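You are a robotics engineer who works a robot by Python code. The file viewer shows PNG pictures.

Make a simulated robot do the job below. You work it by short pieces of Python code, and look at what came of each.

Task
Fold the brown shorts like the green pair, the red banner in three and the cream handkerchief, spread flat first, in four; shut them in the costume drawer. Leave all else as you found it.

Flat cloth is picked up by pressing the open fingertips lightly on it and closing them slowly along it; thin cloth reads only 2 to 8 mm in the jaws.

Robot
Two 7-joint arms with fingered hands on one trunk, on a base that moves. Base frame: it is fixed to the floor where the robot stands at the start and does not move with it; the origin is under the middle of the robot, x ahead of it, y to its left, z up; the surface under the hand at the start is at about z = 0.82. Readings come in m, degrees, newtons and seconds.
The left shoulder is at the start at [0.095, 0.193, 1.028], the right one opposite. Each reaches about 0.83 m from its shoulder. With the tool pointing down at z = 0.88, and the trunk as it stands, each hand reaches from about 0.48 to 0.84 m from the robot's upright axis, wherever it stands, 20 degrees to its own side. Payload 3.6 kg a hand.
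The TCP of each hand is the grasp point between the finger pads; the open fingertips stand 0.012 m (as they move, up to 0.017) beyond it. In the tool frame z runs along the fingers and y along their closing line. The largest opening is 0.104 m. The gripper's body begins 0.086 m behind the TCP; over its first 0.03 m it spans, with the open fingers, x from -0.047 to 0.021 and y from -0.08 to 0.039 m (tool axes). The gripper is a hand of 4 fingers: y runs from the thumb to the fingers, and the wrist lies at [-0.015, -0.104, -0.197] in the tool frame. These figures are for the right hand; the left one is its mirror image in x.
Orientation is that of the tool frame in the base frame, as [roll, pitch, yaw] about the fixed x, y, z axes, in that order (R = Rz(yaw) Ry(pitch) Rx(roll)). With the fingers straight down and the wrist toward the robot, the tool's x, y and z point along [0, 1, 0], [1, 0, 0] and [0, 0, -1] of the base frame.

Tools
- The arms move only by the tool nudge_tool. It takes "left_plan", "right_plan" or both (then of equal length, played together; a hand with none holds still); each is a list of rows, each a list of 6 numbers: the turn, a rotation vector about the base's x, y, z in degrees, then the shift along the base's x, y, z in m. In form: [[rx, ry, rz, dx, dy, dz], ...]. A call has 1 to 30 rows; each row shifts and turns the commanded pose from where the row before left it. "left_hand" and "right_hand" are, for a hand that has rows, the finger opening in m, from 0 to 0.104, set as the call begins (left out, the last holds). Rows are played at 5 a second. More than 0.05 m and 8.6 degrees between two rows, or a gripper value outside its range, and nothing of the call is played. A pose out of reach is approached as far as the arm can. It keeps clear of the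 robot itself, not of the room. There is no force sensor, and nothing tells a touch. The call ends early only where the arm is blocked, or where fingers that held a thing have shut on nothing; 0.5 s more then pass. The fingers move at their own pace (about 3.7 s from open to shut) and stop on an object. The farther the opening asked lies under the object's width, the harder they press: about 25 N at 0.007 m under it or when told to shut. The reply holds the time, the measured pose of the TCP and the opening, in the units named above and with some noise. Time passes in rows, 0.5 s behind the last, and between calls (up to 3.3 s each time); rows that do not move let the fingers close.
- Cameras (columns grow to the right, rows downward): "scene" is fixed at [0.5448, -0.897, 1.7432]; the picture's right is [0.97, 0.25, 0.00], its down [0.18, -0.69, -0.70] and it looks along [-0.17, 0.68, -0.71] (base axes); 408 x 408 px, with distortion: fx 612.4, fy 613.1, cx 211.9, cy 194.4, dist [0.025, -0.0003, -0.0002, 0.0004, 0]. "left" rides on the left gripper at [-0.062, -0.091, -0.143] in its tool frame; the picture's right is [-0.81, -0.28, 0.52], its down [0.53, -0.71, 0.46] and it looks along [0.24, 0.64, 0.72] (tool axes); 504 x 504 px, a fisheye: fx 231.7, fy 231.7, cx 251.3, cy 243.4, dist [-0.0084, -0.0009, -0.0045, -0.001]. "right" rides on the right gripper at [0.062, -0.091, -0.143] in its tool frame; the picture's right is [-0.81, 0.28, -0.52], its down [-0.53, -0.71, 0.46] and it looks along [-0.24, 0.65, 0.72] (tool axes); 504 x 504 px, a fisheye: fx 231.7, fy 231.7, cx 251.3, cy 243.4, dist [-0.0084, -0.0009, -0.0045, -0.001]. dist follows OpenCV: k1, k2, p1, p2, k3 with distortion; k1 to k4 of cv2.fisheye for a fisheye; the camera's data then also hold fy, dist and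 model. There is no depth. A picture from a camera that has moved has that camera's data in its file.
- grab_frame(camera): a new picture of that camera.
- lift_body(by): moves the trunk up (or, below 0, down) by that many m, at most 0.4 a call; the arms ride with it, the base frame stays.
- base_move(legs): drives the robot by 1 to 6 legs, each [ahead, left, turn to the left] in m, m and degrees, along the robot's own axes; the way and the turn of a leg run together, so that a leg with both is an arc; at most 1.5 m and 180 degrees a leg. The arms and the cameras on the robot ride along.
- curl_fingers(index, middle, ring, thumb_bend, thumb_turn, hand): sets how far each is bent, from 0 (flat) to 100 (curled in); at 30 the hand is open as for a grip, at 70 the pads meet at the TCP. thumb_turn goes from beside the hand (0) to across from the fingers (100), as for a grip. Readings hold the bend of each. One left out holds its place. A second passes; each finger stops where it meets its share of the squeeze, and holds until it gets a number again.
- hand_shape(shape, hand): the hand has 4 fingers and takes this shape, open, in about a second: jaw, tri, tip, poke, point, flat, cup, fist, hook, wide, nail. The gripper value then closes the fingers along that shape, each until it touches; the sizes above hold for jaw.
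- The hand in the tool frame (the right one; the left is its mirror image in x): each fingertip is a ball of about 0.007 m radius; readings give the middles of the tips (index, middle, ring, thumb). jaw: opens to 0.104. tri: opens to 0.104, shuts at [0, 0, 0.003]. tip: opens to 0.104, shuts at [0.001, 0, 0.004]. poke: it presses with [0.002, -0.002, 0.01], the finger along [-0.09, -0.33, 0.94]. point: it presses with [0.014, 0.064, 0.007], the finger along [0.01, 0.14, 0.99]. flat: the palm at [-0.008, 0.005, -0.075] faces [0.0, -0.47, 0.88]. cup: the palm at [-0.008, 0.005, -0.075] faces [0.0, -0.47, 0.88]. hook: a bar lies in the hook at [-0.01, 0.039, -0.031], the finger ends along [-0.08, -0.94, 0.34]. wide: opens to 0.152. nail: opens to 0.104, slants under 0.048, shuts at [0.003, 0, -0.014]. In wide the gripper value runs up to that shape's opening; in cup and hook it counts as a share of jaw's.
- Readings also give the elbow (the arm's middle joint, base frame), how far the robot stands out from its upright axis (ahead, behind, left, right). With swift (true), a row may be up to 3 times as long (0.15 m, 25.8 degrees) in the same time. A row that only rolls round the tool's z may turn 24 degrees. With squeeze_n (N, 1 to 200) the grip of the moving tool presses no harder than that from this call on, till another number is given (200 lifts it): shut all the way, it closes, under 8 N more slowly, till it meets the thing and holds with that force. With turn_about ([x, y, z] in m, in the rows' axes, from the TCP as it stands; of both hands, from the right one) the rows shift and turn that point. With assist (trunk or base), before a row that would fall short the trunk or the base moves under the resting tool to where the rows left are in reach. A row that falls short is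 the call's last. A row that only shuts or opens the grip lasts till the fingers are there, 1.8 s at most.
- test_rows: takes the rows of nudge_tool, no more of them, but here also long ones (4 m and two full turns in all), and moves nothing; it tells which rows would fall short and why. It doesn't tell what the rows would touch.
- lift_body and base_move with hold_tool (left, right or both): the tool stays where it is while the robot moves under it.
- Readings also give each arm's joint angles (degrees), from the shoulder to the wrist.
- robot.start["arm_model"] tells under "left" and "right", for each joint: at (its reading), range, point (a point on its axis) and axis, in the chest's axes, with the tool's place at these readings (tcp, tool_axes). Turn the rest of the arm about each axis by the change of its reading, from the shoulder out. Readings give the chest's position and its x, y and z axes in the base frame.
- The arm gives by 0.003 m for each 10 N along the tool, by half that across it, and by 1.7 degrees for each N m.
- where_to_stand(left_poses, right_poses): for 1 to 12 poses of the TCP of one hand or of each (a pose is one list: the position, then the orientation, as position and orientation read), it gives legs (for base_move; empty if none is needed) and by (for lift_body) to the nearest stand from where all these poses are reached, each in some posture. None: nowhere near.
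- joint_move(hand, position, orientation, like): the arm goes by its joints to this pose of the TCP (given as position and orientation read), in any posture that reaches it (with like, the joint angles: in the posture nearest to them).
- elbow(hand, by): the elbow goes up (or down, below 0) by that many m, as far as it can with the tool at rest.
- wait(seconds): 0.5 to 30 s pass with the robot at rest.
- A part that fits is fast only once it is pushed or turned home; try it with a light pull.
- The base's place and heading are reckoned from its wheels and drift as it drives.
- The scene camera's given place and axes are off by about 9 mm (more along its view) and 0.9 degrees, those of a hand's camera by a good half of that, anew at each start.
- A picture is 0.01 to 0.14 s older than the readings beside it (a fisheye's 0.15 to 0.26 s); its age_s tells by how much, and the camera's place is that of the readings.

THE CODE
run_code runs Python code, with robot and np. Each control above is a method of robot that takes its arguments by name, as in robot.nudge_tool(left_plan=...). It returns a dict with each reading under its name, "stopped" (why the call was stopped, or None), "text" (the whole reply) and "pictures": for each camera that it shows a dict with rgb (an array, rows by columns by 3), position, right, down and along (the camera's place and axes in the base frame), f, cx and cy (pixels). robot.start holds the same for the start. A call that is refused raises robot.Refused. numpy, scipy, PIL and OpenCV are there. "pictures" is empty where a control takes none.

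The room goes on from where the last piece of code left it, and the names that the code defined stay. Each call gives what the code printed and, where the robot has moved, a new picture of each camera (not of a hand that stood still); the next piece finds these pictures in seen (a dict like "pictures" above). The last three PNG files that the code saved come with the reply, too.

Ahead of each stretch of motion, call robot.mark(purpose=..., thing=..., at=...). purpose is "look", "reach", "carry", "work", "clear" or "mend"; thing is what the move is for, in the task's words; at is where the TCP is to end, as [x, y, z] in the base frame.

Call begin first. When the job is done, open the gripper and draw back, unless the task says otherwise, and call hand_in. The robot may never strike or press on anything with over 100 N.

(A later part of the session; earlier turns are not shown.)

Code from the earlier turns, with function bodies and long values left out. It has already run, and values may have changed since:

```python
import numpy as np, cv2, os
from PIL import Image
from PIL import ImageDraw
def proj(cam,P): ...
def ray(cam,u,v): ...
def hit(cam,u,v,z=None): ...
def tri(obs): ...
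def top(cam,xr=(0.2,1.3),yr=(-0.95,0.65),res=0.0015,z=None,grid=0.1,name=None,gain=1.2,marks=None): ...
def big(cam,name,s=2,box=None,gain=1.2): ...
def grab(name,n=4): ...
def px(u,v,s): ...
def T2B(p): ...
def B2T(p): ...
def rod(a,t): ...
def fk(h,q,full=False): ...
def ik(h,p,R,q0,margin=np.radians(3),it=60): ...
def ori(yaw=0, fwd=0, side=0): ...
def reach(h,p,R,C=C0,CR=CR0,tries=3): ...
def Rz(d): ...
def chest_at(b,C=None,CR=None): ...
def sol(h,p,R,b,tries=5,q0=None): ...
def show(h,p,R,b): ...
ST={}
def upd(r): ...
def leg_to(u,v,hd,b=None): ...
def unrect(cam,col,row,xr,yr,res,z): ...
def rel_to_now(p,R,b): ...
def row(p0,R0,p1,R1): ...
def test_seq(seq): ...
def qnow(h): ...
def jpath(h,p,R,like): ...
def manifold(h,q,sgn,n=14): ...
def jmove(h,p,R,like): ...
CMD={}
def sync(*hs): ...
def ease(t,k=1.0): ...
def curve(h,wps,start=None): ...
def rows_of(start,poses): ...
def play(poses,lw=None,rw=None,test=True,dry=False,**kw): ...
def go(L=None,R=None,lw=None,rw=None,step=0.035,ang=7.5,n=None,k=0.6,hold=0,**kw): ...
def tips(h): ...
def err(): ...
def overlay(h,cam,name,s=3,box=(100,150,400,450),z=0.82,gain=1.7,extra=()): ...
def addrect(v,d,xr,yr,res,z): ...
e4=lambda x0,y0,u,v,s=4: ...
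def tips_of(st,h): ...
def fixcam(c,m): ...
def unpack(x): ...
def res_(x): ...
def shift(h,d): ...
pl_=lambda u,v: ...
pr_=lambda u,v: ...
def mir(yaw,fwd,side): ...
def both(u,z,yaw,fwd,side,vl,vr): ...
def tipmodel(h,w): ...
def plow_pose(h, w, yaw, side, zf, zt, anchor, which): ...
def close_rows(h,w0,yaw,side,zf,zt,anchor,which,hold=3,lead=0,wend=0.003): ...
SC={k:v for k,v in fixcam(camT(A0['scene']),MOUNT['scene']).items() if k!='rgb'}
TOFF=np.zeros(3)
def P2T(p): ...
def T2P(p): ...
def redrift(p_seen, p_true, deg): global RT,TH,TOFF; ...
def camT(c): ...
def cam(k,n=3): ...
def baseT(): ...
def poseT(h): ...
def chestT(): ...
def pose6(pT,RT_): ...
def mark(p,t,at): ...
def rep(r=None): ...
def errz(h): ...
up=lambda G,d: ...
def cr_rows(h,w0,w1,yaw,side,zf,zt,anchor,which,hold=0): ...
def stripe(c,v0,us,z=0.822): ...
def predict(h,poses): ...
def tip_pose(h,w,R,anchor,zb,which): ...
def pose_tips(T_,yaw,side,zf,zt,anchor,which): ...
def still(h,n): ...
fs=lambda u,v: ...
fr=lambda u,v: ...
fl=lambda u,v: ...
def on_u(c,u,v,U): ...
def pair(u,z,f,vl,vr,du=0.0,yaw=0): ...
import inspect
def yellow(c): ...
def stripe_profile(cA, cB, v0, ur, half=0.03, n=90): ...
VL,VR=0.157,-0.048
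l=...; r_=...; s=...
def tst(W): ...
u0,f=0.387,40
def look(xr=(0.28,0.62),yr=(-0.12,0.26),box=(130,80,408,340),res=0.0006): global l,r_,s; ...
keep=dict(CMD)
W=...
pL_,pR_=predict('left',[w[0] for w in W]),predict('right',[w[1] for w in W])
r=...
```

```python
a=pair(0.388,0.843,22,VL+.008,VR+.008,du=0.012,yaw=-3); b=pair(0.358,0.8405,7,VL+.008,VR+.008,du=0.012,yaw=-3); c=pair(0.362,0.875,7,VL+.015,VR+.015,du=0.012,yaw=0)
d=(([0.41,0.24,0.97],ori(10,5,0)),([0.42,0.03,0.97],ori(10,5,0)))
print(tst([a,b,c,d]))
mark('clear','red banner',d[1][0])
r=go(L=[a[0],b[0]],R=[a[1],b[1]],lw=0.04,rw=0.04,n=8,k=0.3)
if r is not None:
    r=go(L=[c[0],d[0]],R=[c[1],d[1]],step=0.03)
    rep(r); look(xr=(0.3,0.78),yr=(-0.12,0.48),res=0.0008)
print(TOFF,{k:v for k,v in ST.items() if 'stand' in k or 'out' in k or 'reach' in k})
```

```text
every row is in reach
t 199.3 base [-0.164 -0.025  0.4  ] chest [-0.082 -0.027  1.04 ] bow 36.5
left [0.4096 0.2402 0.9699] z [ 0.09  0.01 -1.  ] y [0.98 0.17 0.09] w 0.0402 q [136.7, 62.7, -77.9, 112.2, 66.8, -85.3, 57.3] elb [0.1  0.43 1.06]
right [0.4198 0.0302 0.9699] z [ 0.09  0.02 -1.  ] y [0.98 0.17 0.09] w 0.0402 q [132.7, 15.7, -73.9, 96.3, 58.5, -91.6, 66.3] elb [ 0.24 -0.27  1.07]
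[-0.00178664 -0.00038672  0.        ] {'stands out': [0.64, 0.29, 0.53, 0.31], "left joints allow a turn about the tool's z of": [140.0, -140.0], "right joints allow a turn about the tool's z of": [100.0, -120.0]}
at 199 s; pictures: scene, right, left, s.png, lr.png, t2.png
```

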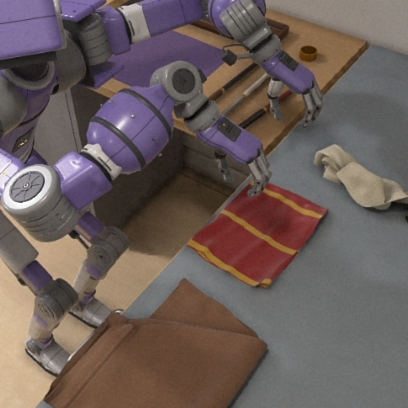

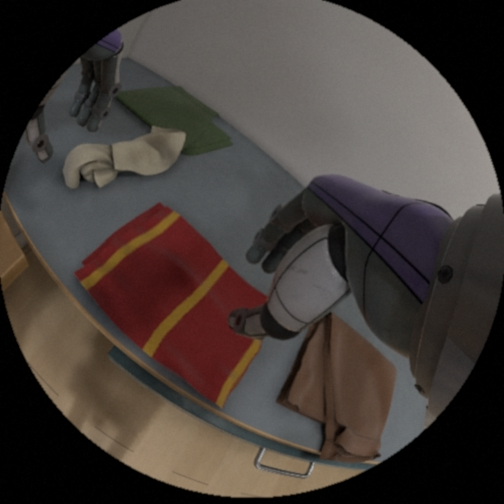

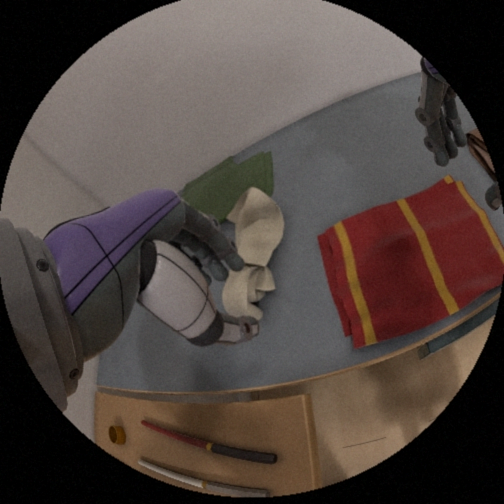

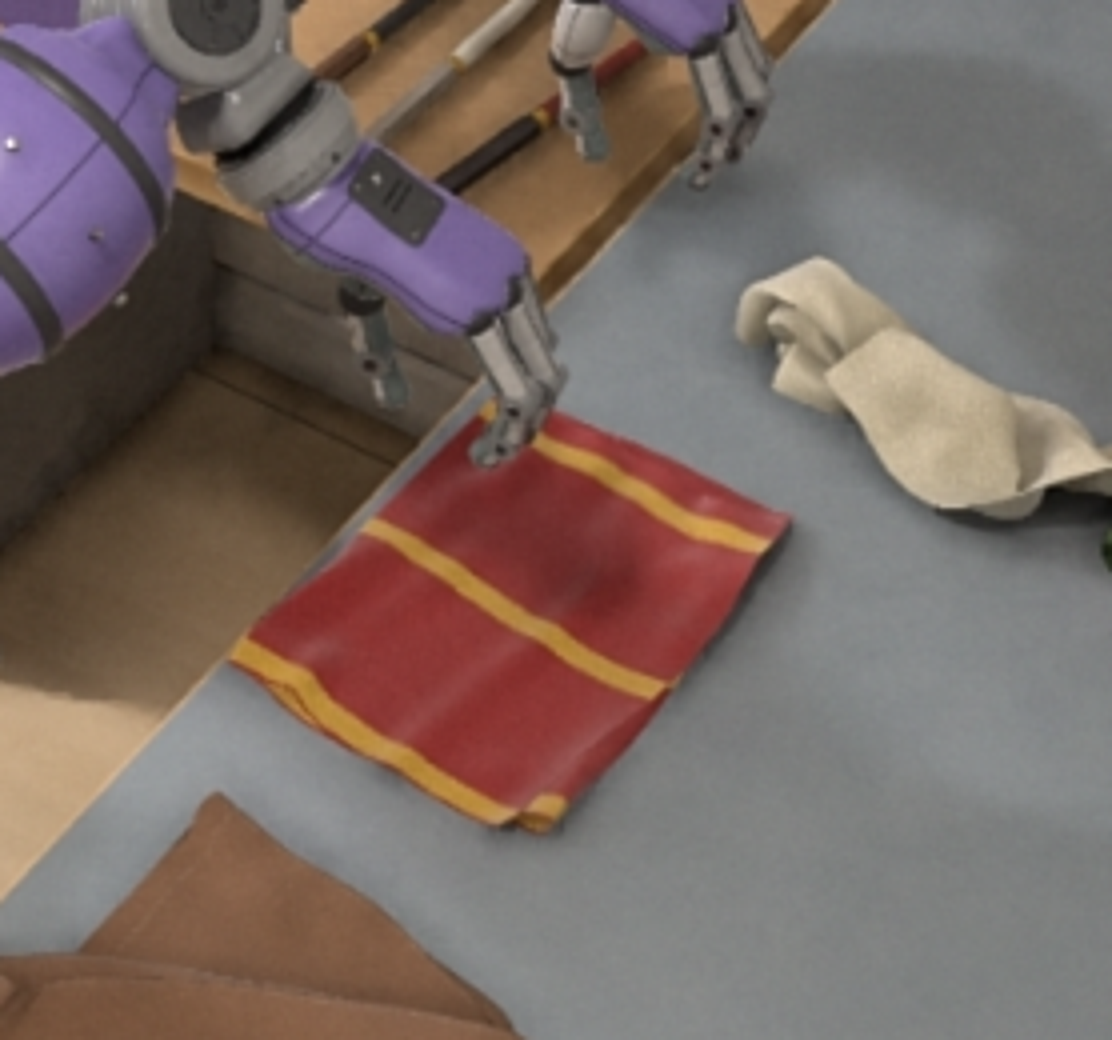

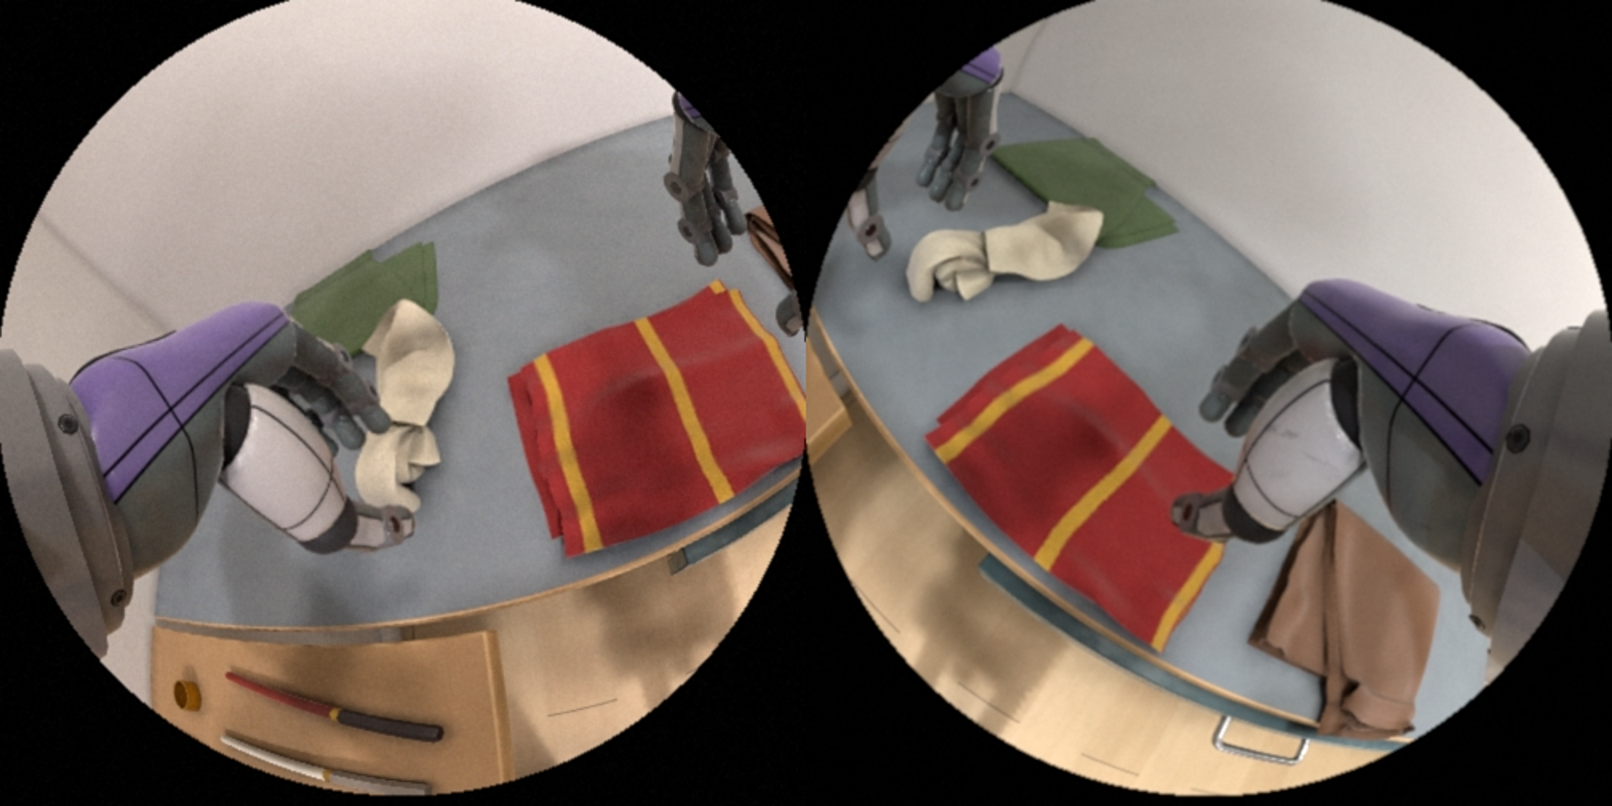

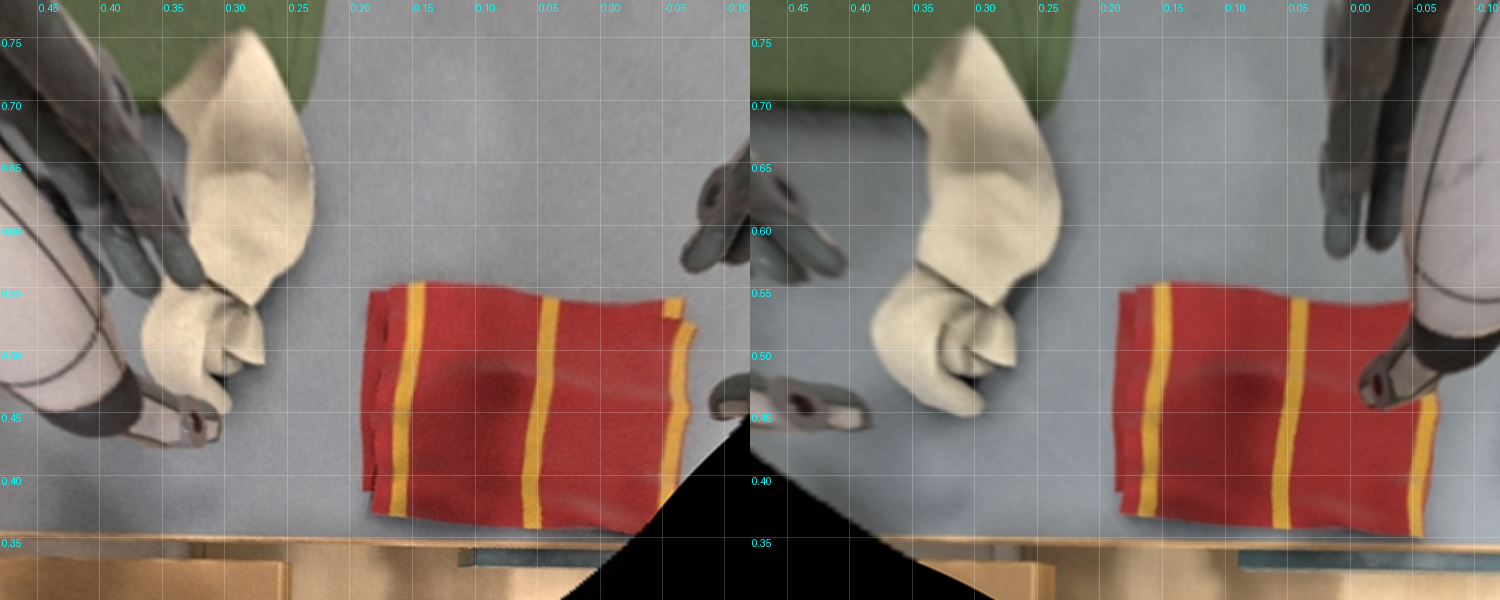

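```python
s=cam('scene',10); l=cam('left',8); r_=cam('right',8)
def zoom(c,name,box,sc,gain,lo=0.0):
    im=c['rgb'].astype(float)[box[1]:box[3],box[0]:box[2]]
    im=cv2.resize(im,None,fx=sc,fy=sc,interpolation=cv2.INTER_LANCZOS4)
    im=im+0.8*(im-cv2.GaussianBlur(im,(0,0),sc*1.2))
    I=Image.fromarray(np.clip((im-lo)*gain,0,255).astype(np.uint8)); D=ImageDraw.Draw(I)
    for x in range((box[0]//10+1)*10,box[2],10): D.text(((x-box[0]+0.5)*sc-8,0),str(x),fill='cyan'); D.line([((x-box[0]+0.5)*sc,10),((x-box[0]+0.5)*sc,18)],fill='cyan')
    for y in range((box[1]//10+1)*10,box[3],10): D.text((0,(y-box[1]+0.5)*sc-5),str(y),fill='cyan'); D.line([(20,(y-box[1]+0.5)*sc),(28,(y-box[1]+0.5)*sc)],fill='cyan')
    I.save(name)
zoom(s,'s.png',(304,134,408,222),11,1.35,20); zoom(l,'a.png',(205,175,300,330),7,1.55,20); zoom(r_,'b.png',(55,112,200,198),9,1.9,20)
```

```text
at 199 s; pictures: s.png, a.png, b.png
```

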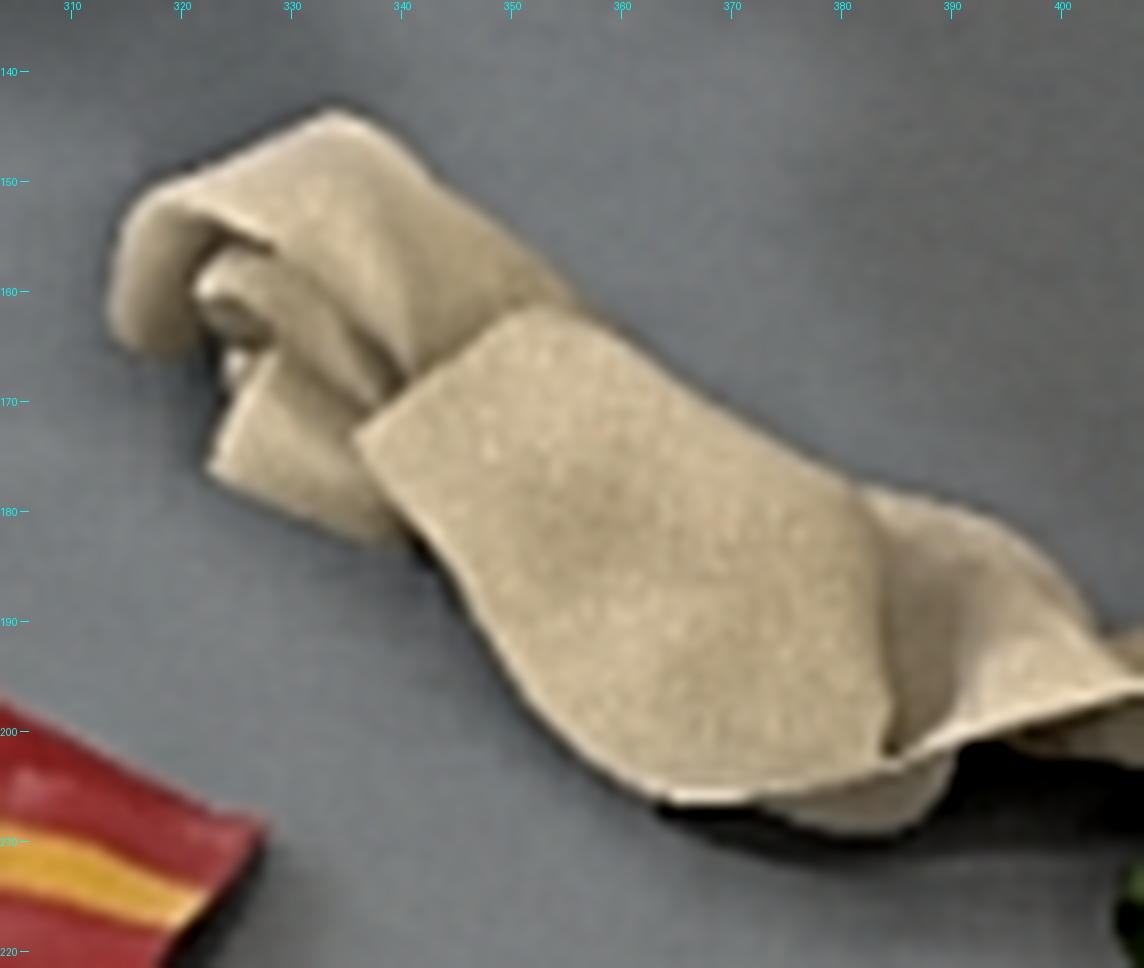

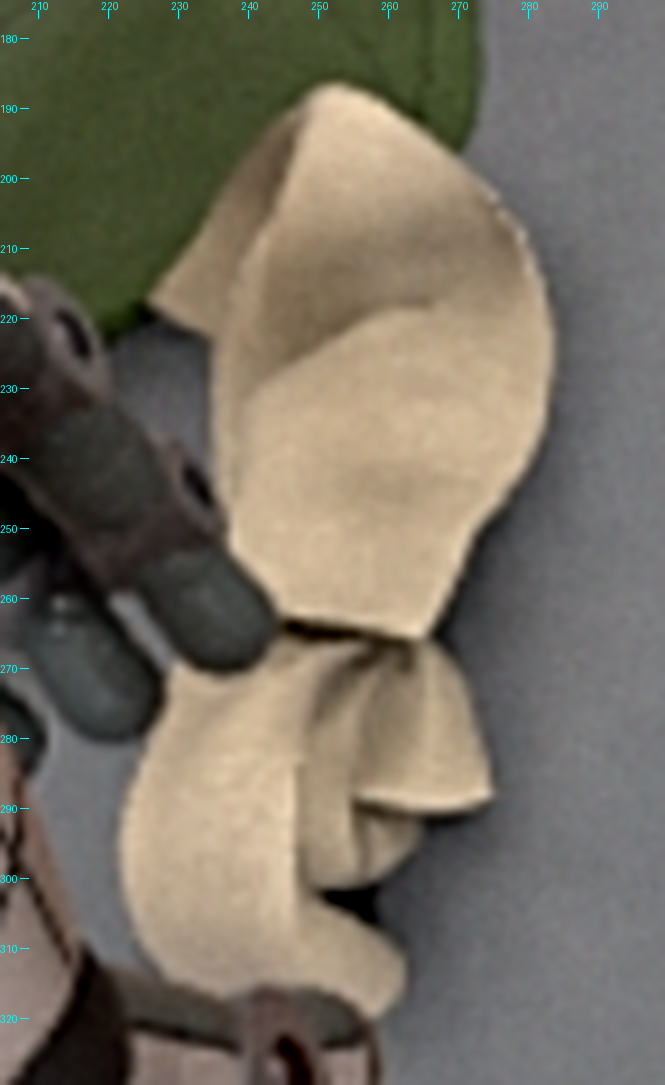

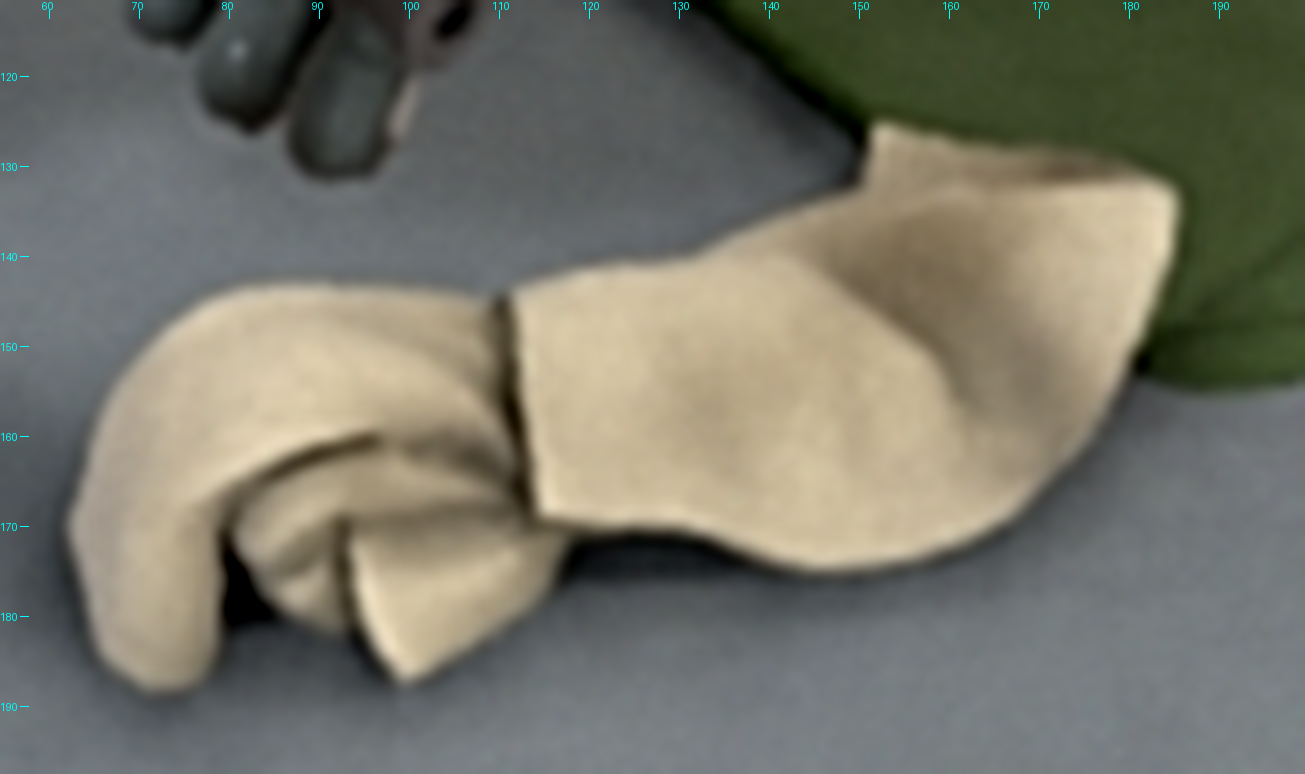

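```python
def T3(*a):
    p,e=tri(list(a)); return np.round(p,4),np.round(e,4)
print('P1',T3((l,265,265.8),(r_,114.3,169)),T3((l,265,265.8),(r_,114.3,169),(s,335.5,172.8)))
print('P2',T3((l,275,288),(r_,99.5,187.3)),T3((l,275,288),(r_,99.5,187.3),(s,322.5,176)))
print('P3',T3((l,225.3,217.5),(r_,151.7,125)))
print('tip',T3((l,252.5,186.5),(r_,184.5,132)))
def curve_tri(cA,ptsA,cB,ptsB):
    # match two pixel polylines by epipolar planes
    def dens(p): 
        p=np.array(p,float); t=np.r_[0,np.cumsum(np.linalg.norm(np.diff(p,axis=0),axis=1))]; u=np.linspace(0,t[-1],300); return np.c_[np.interp(u,t,p[:,0]),np.interp(u,t,p[:,1])]
    B=dens(ptsB); out=[]
    for a in ptsA:
        best=min(((max(tri([(cA,*a),(cB,*b)])[1]),i) for i,b in enumerate(B))); out.append(np.r_[tri([(cA,*a),(cB,*B[best[1]])])[0],best[0]])
    return np.array(out)
eA=[(265,265.8),(268.5,258),(272,250),(277,244),(281,237),(283,228),(283,219),(280.5,209),(275,201),(268,194.5),(260,189),(252.5,186.5)]
eB=[(114.3,169),(122,170),(131,170.5),(138,173),(146,174.8),(155,174),(163,171),(169,167),(175,160),(180,151),(183.5,142),(185,134),(184,131.5)]
E=curve_tri(l,eA,r_,eB); print(np.round(E,3)); print('len',np.linalg.norm(np.diff(E[:,:3],axis=0),axis=1).sum())
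print('other edge', np.round(curve_tri(l,[(258,265),(251,264),(244,263)],r_,[(114.3,169),(113.5,160),(112,150),(111.5,144)]),3))
print('P2 edge', np.round(curve_tri(l,[(273,280),(271,272),(266,266.5)],r_,[(99.5,187.3),(107,183),(114,178),(118,171)]),3))
print('P2 edge b', T3((l,255,289),(r_,93,169.5)))
```

```text
P1 (array([0.515 , 0.2673, 0.8465]), array([0.0007, 0.0007])) (array([0.5045, 0.2597, 0.8601]), array([0.0017, 0.0026, 0.001 ]))
P2 (array([0.488 , 0.2679, 0.8222]), array([0.0008, 0.0008])) (array([0.4781, 0.2593, 0.8379]), array([0.0024, 0.0023, 0.0007]))
P3 (array([0.67  , 0.3377, 0.8427]), array([0.0005, 0.0005]))
tip (array([0.6539, 0.2482, 0.8862]), array([0.0003, 0.0003]))
[[0.52  0.27  0.841 0.   ]
 [0.537 0.265 0.833 0.   ]
 [0.558 0.261 0.823 0.   ]
 [0.567 0.251 0.821 0.   ]
 [0.578 0.241 0.82  0.   ]
 [0.593 0.233 0.823 0.   ]
 [0.603 0.226 0.831 0.   ]
 [0.61  0.221 0.848 0.   ]
 [0.621 0.223 0.861 0.   ]
 [0.633 0.23  0.87  0.   ]
 [0.645 0.238 0.88  0.   ]
 [0.653 0.248 0.887 0.   ]]
len 0.187015858993007
other edge [[0.52  0.277 0.849 0.   ]
 [0.528 0.289 0.848 0.   ]
 [0.535 0.3   0.85  0.   ]]
P2 edge [[0.506 0.271 0.818 0.   ]
 [0.52  0.271 0.82  0.   ]
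 [0.533 0.277 0.821 0.   ]]
P2 edge b (array([0.4889, 0.2916, 0.8407]), array([0.0004, 0.0004]))
at 199 s; pictures: none, as the robot has not moved
```

```python
print('e1',np.round(curve_tri(l,[(228,213),(231.5,208.5),(234.5,204),(237.5,199.5),(244,192)],r_,[(151.7,125),(160,127),(170,128),(178,129.5),(184,131.5)]),3))
print('e2',np.round(curve_tri(r_,[(151.2,127.5),(150.6,130),(150,132.3)],l,[(225.3,217.5),(230,220),(235,222),(240,224)]),3))
print('fold',np.round(curve_tri(l,[(247,192),(244,202),(240,211),(236.5,220),(235,232),(236,244)],r_,[(184,131.5),(172,132),(160,132),(150,133),(140,136),(131,140),(120,141.5),(112,144)]),3))
for px in[(200,222),(218,223),(226,219)]: print([np.round(hit(l,*px,z),3) for z in(0.822,0.83)])
print(np.round(hit(r_,140,121,0.822),3),np.round(hit(r_,190,154.5,0.822),3))
print(np.round(l['position'],3),np.round(r_['position'],3))
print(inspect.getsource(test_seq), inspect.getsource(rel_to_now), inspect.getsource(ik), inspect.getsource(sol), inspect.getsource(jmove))
```

```text
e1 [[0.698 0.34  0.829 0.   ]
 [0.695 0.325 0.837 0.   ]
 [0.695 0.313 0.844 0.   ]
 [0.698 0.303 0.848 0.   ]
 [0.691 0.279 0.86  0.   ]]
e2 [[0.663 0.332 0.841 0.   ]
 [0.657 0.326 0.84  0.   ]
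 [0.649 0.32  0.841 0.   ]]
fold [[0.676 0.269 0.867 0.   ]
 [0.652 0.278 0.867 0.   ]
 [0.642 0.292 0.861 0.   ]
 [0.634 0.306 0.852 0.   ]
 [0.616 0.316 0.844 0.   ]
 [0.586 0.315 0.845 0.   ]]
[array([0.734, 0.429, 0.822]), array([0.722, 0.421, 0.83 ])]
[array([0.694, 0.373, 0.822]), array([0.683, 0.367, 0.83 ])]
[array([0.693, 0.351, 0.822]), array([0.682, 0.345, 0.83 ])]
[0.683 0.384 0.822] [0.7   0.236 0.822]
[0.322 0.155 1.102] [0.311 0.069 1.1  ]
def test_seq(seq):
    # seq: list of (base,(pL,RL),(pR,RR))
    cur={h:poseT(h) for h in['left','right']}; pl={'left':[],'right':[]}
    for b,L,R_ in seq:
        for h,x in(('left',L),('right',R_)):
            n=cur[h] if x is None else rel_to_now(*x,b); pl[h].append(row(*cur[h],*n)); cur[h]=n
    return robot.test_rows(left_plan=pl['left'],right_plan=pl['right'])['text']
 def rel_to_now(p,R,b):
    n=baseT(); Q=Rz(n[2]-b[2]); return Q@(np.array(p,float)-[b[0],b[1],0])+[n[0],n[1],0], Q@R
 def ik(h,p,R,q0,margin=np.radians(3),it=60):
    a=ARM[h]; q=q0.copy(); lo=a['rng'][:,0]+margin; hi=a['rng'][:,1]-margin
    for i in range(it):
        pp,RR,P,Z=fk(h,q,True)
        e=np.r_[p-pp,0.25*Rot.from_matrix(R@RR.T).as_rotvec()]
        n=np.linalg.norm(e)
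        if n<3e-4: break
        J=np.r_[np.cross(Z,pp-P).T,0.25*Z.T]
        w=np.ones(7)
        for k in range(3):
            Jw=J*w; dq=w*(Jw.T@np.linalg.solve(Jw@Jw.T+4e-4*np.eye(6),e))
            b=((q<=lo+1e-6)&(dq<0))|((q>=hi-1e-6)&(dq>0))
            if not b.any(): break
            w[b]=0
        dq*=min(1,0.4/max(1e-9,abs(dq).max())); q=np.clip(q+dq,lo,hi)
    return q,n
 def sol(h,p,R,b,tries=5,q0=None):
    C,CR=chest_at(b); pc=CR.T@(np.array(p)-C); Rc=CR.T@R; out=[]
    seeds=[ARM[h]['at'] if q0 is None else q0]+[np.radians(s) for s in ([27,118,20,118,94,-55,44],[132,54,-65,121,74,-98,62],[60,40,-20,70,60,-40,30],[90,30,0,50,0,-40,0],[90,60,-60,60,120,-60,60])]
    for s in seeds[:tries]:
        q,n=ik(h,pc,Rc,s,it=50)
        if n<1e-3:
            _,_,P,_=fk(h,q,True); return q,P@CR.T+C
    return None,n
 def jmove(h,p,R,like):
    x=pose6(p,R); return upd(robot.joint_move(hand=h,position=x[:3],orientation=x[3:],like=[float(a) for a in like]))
at 199 s; pictures: none, as the robot has not moved
```

```python
P1=np.array([0.512,0.266,0.851]); hd=np.array([np.cos(np.radians(28)),np.sin(np.radians(28)),0])
Ap=(P1-0.035*hd+[0,0,0.04],ori(28,33,0))
print(predict('left',[Ap,(P1+0.015*hd,ori(28,35,0))]))
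mark('reach','cream handkerchief',P1+0.015*hd)
r=go(L=[Ap],lw=0.036,step=0.025)
rep(r)
s=cam('scene',8); l=cam('left',6); r_=cam('right',6)
overlay('left',s,'s.png',s=9,box=(280,115,400,220),z=None,gain=1.3)
overlay('left',l,'a.png',s=4,box=(170,150,420,400),z=None,gain=1.5)
overlay('left',r_,'b.png',s=7,box=(30,90,200,230),z=None,gain=1.8)
```

```text
(np.float64(0.895), np.float64(0.936), array([118.,  52., -93., 104.,  10., -77.,  94.]))
t 201.0 base [-0.164 -0.025  0.4  ] chest [-0.082 -0.027  1.04 ] bow 36.5
left [0.4808 0.2501 0.8909] z [ 0.48  0.25 -0.84] y [0.74 0.39 0.55] w 0.0339 q [122.2, 55.3, -90.2, 115.7, 15.9, -87.2, 91.4] elb [0.13 0.41 1.01]
right [0.4201 0.03   0.9694] z [ 0.09  0.02 -1.  ] y [0.98 0.17 0.09] w 0.0402 q [132.7, 15.7, -73.9, 96.3, 58.4, -91.6, 66.3] elb [ 0.24 -0.27  1.07]
at 201 s; pictures: scene, left, s.png, a.png, b.png
```

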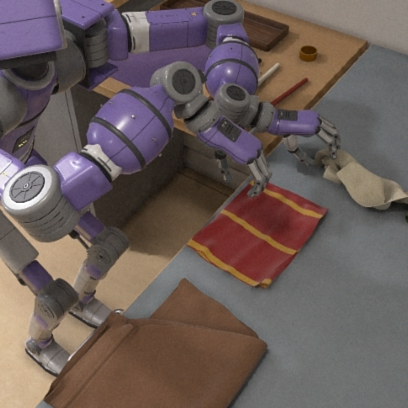

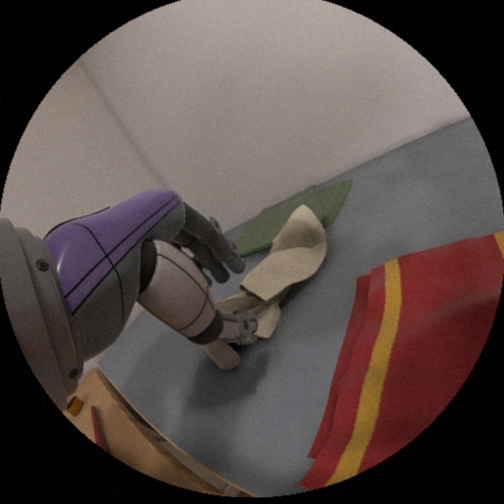

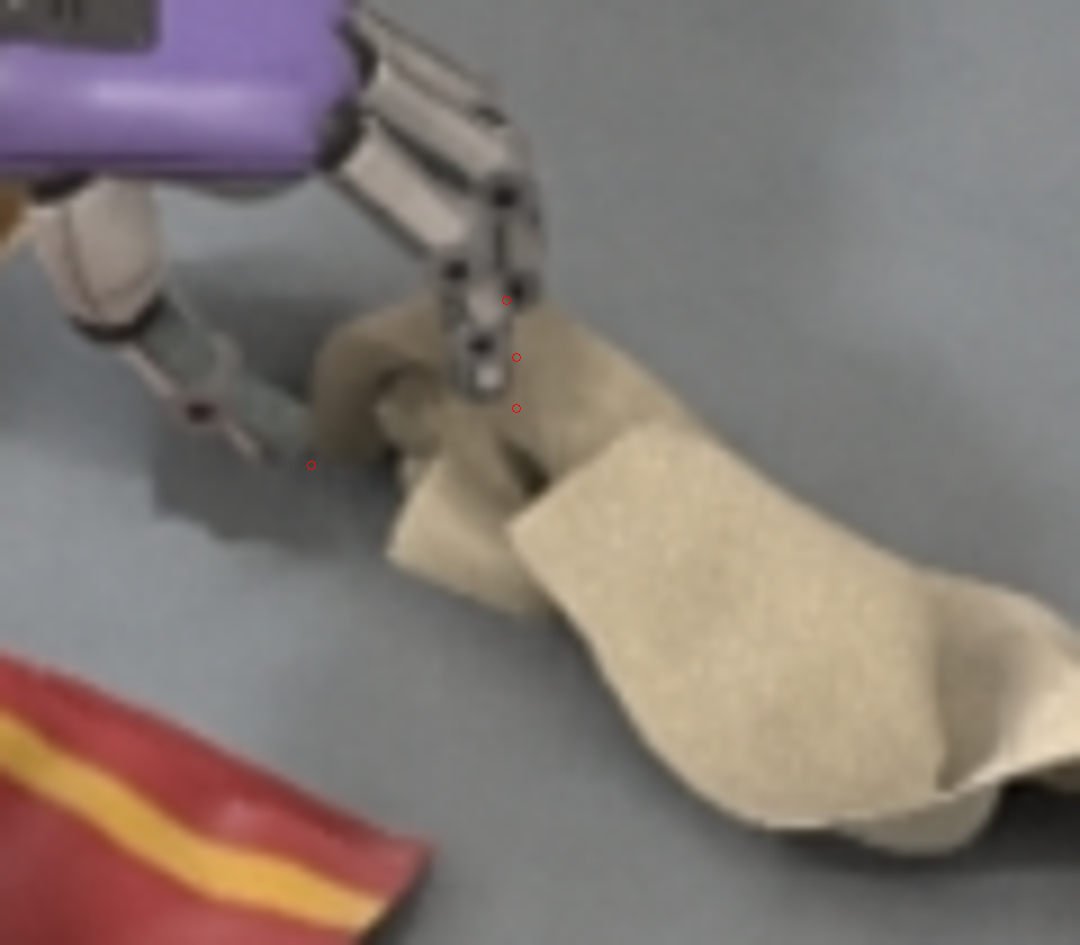

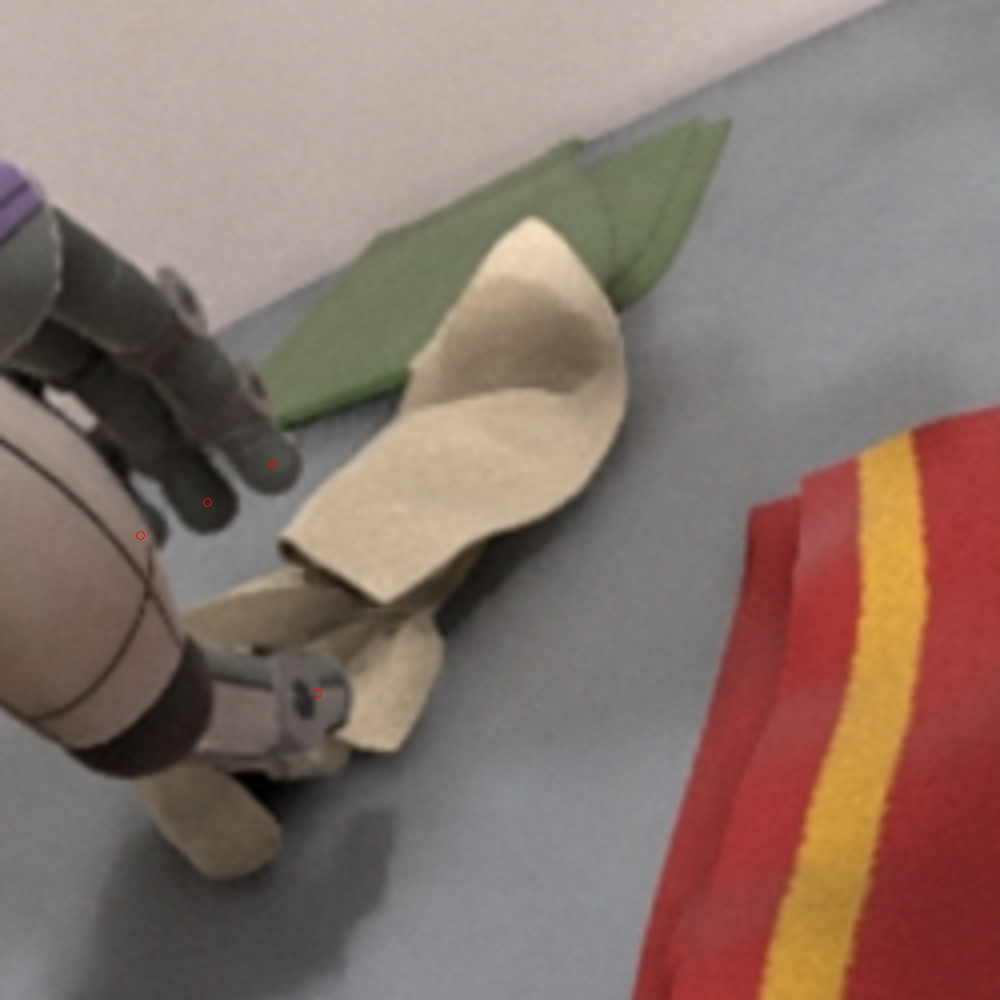

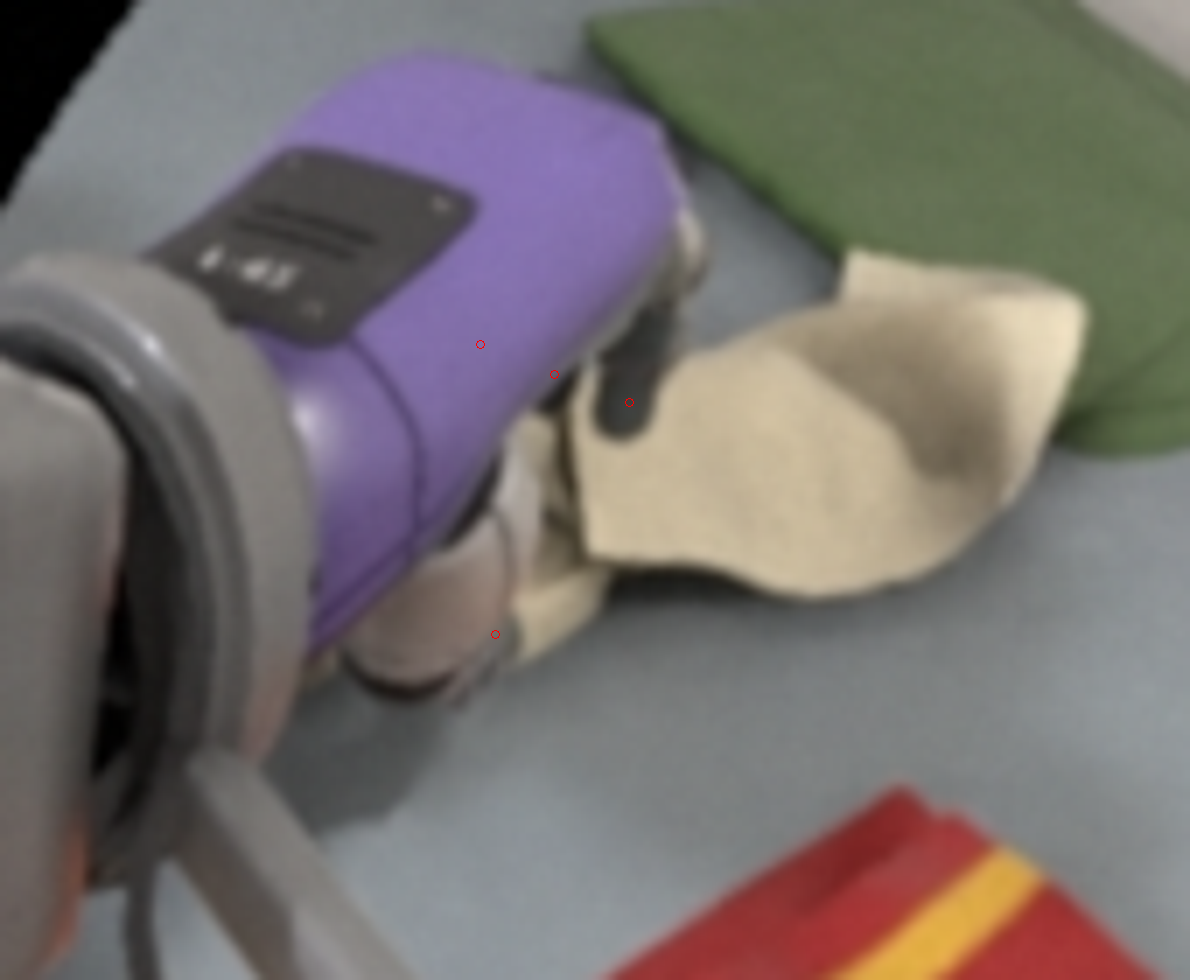

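```python
print([k for k in SC])
SOFF=np.array([-3.4,-3.9])
def scn(n=6):
    c=cam('scene',n); return dict(c,cx=c['cx']+SOFF[0],cy=c['cy']+SOFF[1])
s=dict(s,cx=s['cx']+SOFF[0],cy=s['cy']+SOFF[1])
print('P1',T3((l,266,300.3),(r_,114.0,169),(s,335.8,172.8)),T3((l,266,300.3),(s,335.8,172.8)))
print('P2',T3((l,268.5,337.2),(s,322.5,176)))
print('left end of flap edge',T3((l,239.3,285),(s,351.5,161.5)))
print('right edge',np.round(curve_tri(l,[(274,295),(283,287),(292,283),(303,279),(314,273)],s,[(335.8,172.8),(340,179),(345,186),(350,194),(356,202),(364,206.5),(375,206)]),3))
print('P2 edge',np.round(curve_tri(l,[(274,327),(279,318),(280.5,310)],s,[(322.5,176),(329,180),(336,183),(340,183)]),3))
zoom(l,'a.png',(215,265,315,350),11,1.6,20)
print(np.round(tips('left'),3))
```

```text
['position', 'right', 'down', 'along', 'f', 'cx', 'cy', 'fy', 'dist', 'model', 'age_s']
P1 (array([0.5121, 0.2647, 0.8504]), array([0.0011, 0.0012, 0.0002])) (array([0.5124, 0.2645, 0.8511]), array([0.0004, 0.0004]))
P2 (array([0.4849, 0.2643, 0.8277]), array([0.001, 0.001]))
left end of flap edge (array([0.5292, 0.3004, 0.8656]), array([0.0009, 0.0009]))
right edge [[0.52  0.259 0.85  0.   ]
 [0.529 0.252 0.85  0.   ]
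 [0.54  0.248 0.844 0.   ]
 [0.553 0.244 0.836 0.   ]
 [0.568 0.238 0.829 0.   ]]
P2 edge [[0.489 0.253 0.838 0.   ]
 [0.495 0.247 0.843 0.   ]
 [0.494 0.238 0.852 0.   ]]
[[0.504 0.255 0.901]
 [0.496 0.271 0.901]
 [0.486 0.285 0.904]
 [0.463 0.24  0.874]]
at 201 s; pictures: a.png
```

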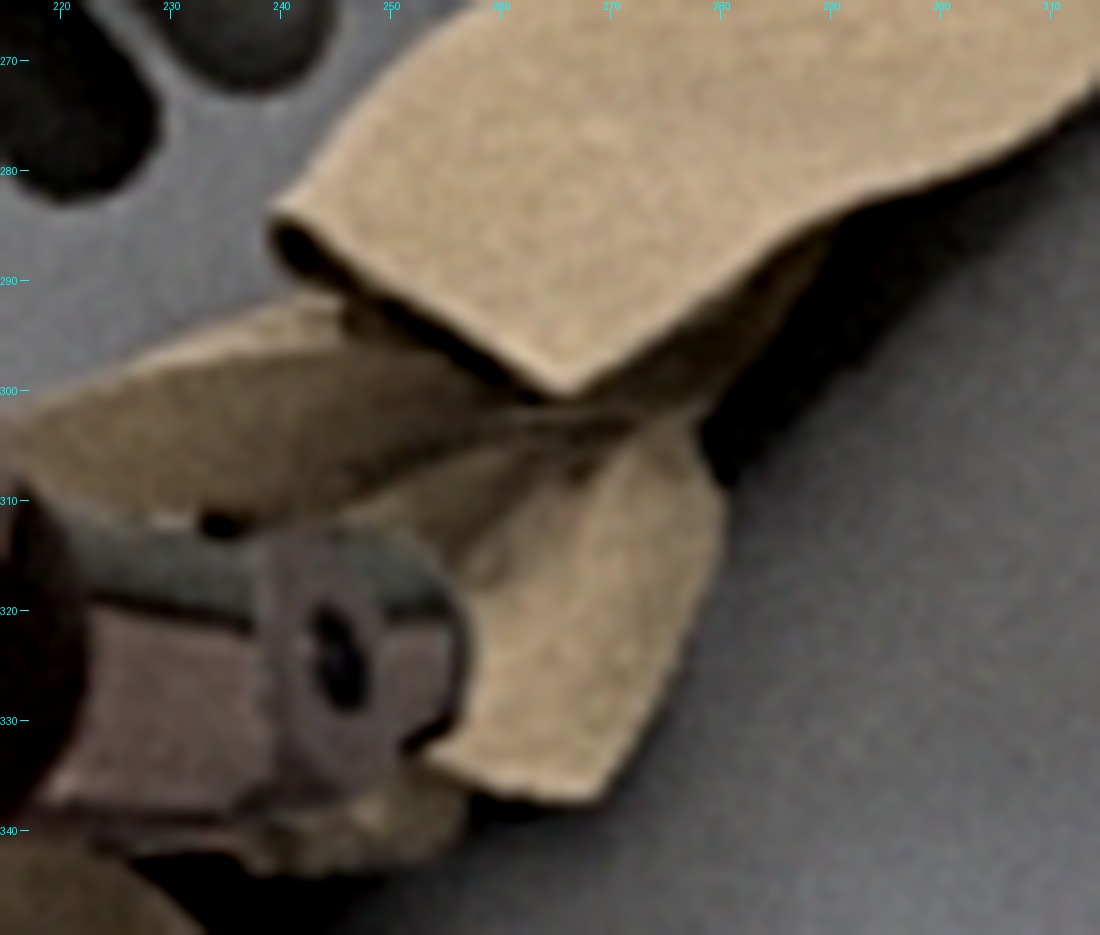

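```python
w=0.034
def at_tip(h,w,R,which,P): return (np.array(P,float)-tipmodel(h,w)[which]@R.T,R)
R1=ori(30,39,0)
G0=at_tip('left',w,R1,3,[0.492,0.244,0.843]); G1=at_tip('left',w,R1,3,[0.520,0.261,0.840])
print(G1[0],predict('left',[G0,G1]), np.round(G1[0]+tipmodel('left',w)@R1.T,3))
r=go(L=[G0,G1],step=0.012)
rep(r); print(np.round(tips('left'),3))
s=scn(6); l=cam('left',4)
overlay('left',s,'s.png',s=9,box=(290,125,410,230),z=None,gain=1.3)
overlay('left',l,'a.png',s=5,box=(170,190,370,390),z=None,gain=1.6)
```

```text
[0.53519068 0.26977034 0.85806445] (np.float64(0.889), np.float64(0.933), array([118.,  50., -93., 102.,   5., -80.,  97.])) [[0.557 0.275 0.87 ]
 [0.548 0.29  0.87 ]
 [0.538 0.303 0.874]
 [0.52  0.261 0.84 ]]
t 203.1 base [-0.164 -0.025  0.4  ] chest [-0.082 -0.027  1.04 ] bow 36.5
left [0.5343 0.27   0.8583] z [ 0.55  0.31 -0.78] y [0.67 0.39 0.63] w 0.0339 q [118.0, 49.9, -93.6, 101.8, 5.4, -80.4, 96.6] elb [0.15 0.39 0.99]
right [0.42   0.03   0.9693] z [ 0.09  0.02 -1.  ] y [0.98 0.17 0.09] w 0.0402 q [132.7, 15.8, -73.9, 96.3, 58.4, -91.6, 66.3] elb [ 0.24 -0.27  1.07]
[[0.556 0.276 0.871]
 [0.548 0.291 0.871]
 [0.537 0.304 0.873]
 [0.518 0.26  0.839]]
at 203 s; pictures: scene, left, s.png, a.png
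```

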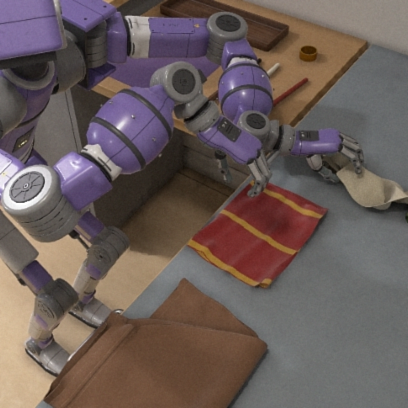

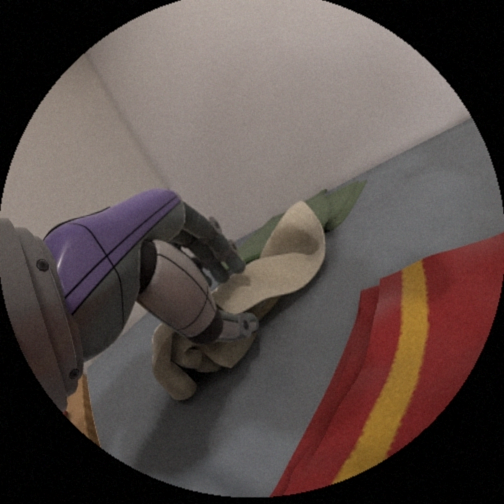

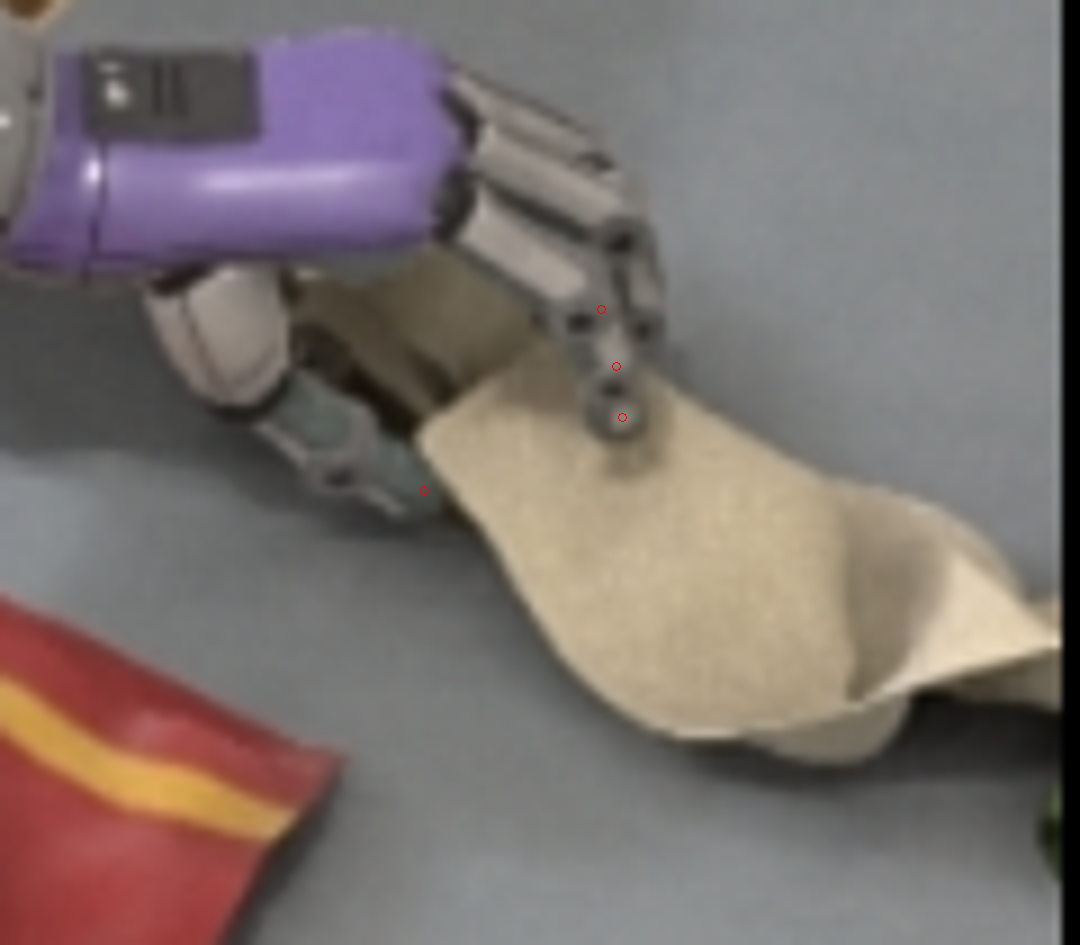

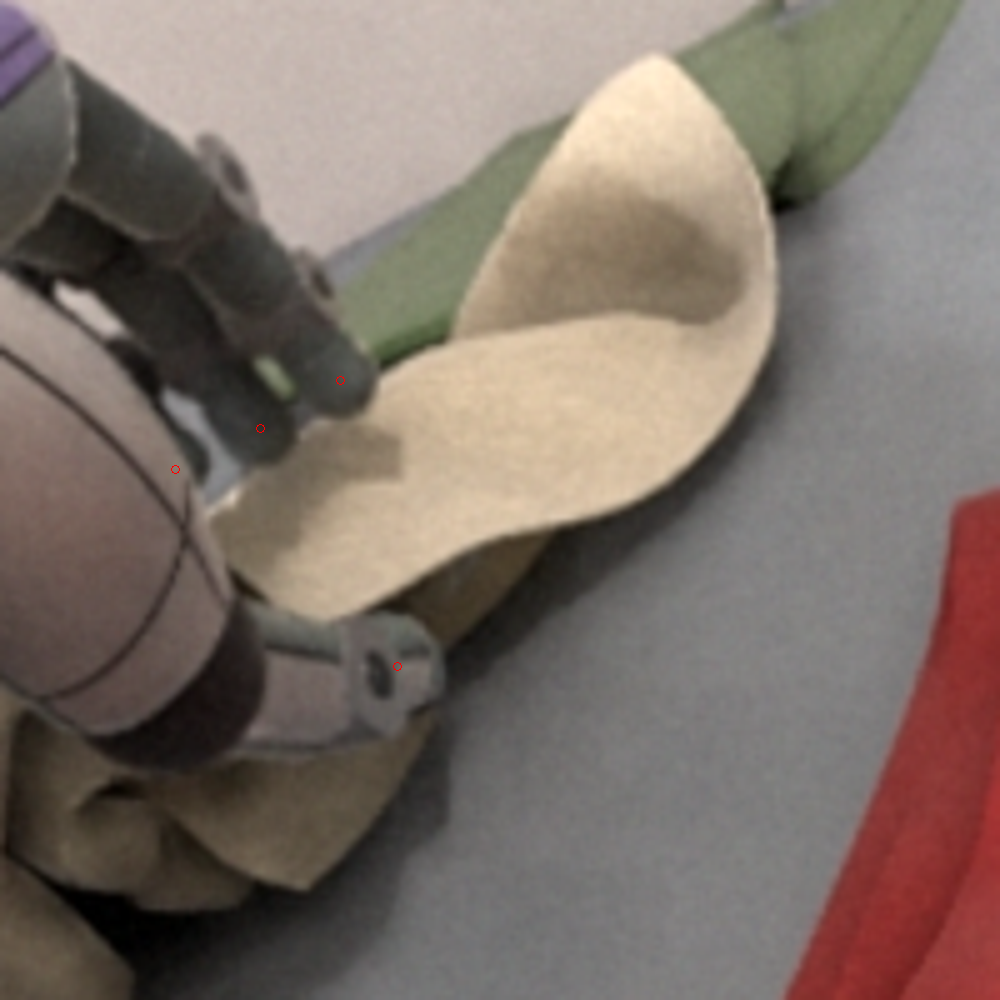

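```python
G2=(G1[0]+[0.001,0.003,0.0],G1[1])
r=play({'left':[G2]*8},lw=0.0)
rep(r); print(np.round(tips('left'),3))
s=scn(6); l=cam('left',4)
overlay('left',s,'s.png',s=9,box=(290,125,408,230),z=None,gain=1.3)
overlay('left',l,'a.png',s=5,box=(170,190,370,390),z=None,gain=1.6)
```

```text
t 205.2 base [-0.164 -0.025  0.4  ] chest [-0.082 -0.027  1.04 ] bow 36.5
left [0.536  0.2727 0.8582] z [ 0.55  0.31 -0.78] y [0.67 0.39 0.63] w 0.0 q [117.9, 50.0, -93.5, 101.3, 5.4, -79.9, 96.5] elb [0.15 0.39 0.99]
right [0.42   0.0299 0.9693] z [ 0.09  0.02 -1.  ] y [0.98 0.17 0.09] w 0.0402 q [132.7, 15.8, -73.9, 96.3, 58.4, -91.6, 66.3] elb [ 0.24 -0.27  1.07]
[[0.541 0.267 0.856]
 [0.531 0.285 0.855]
 [0.522 0.297 0.859]
 [0.532 0.276 0.853]]
at 206 s; pictures: scene, left, s.png, a.png
```

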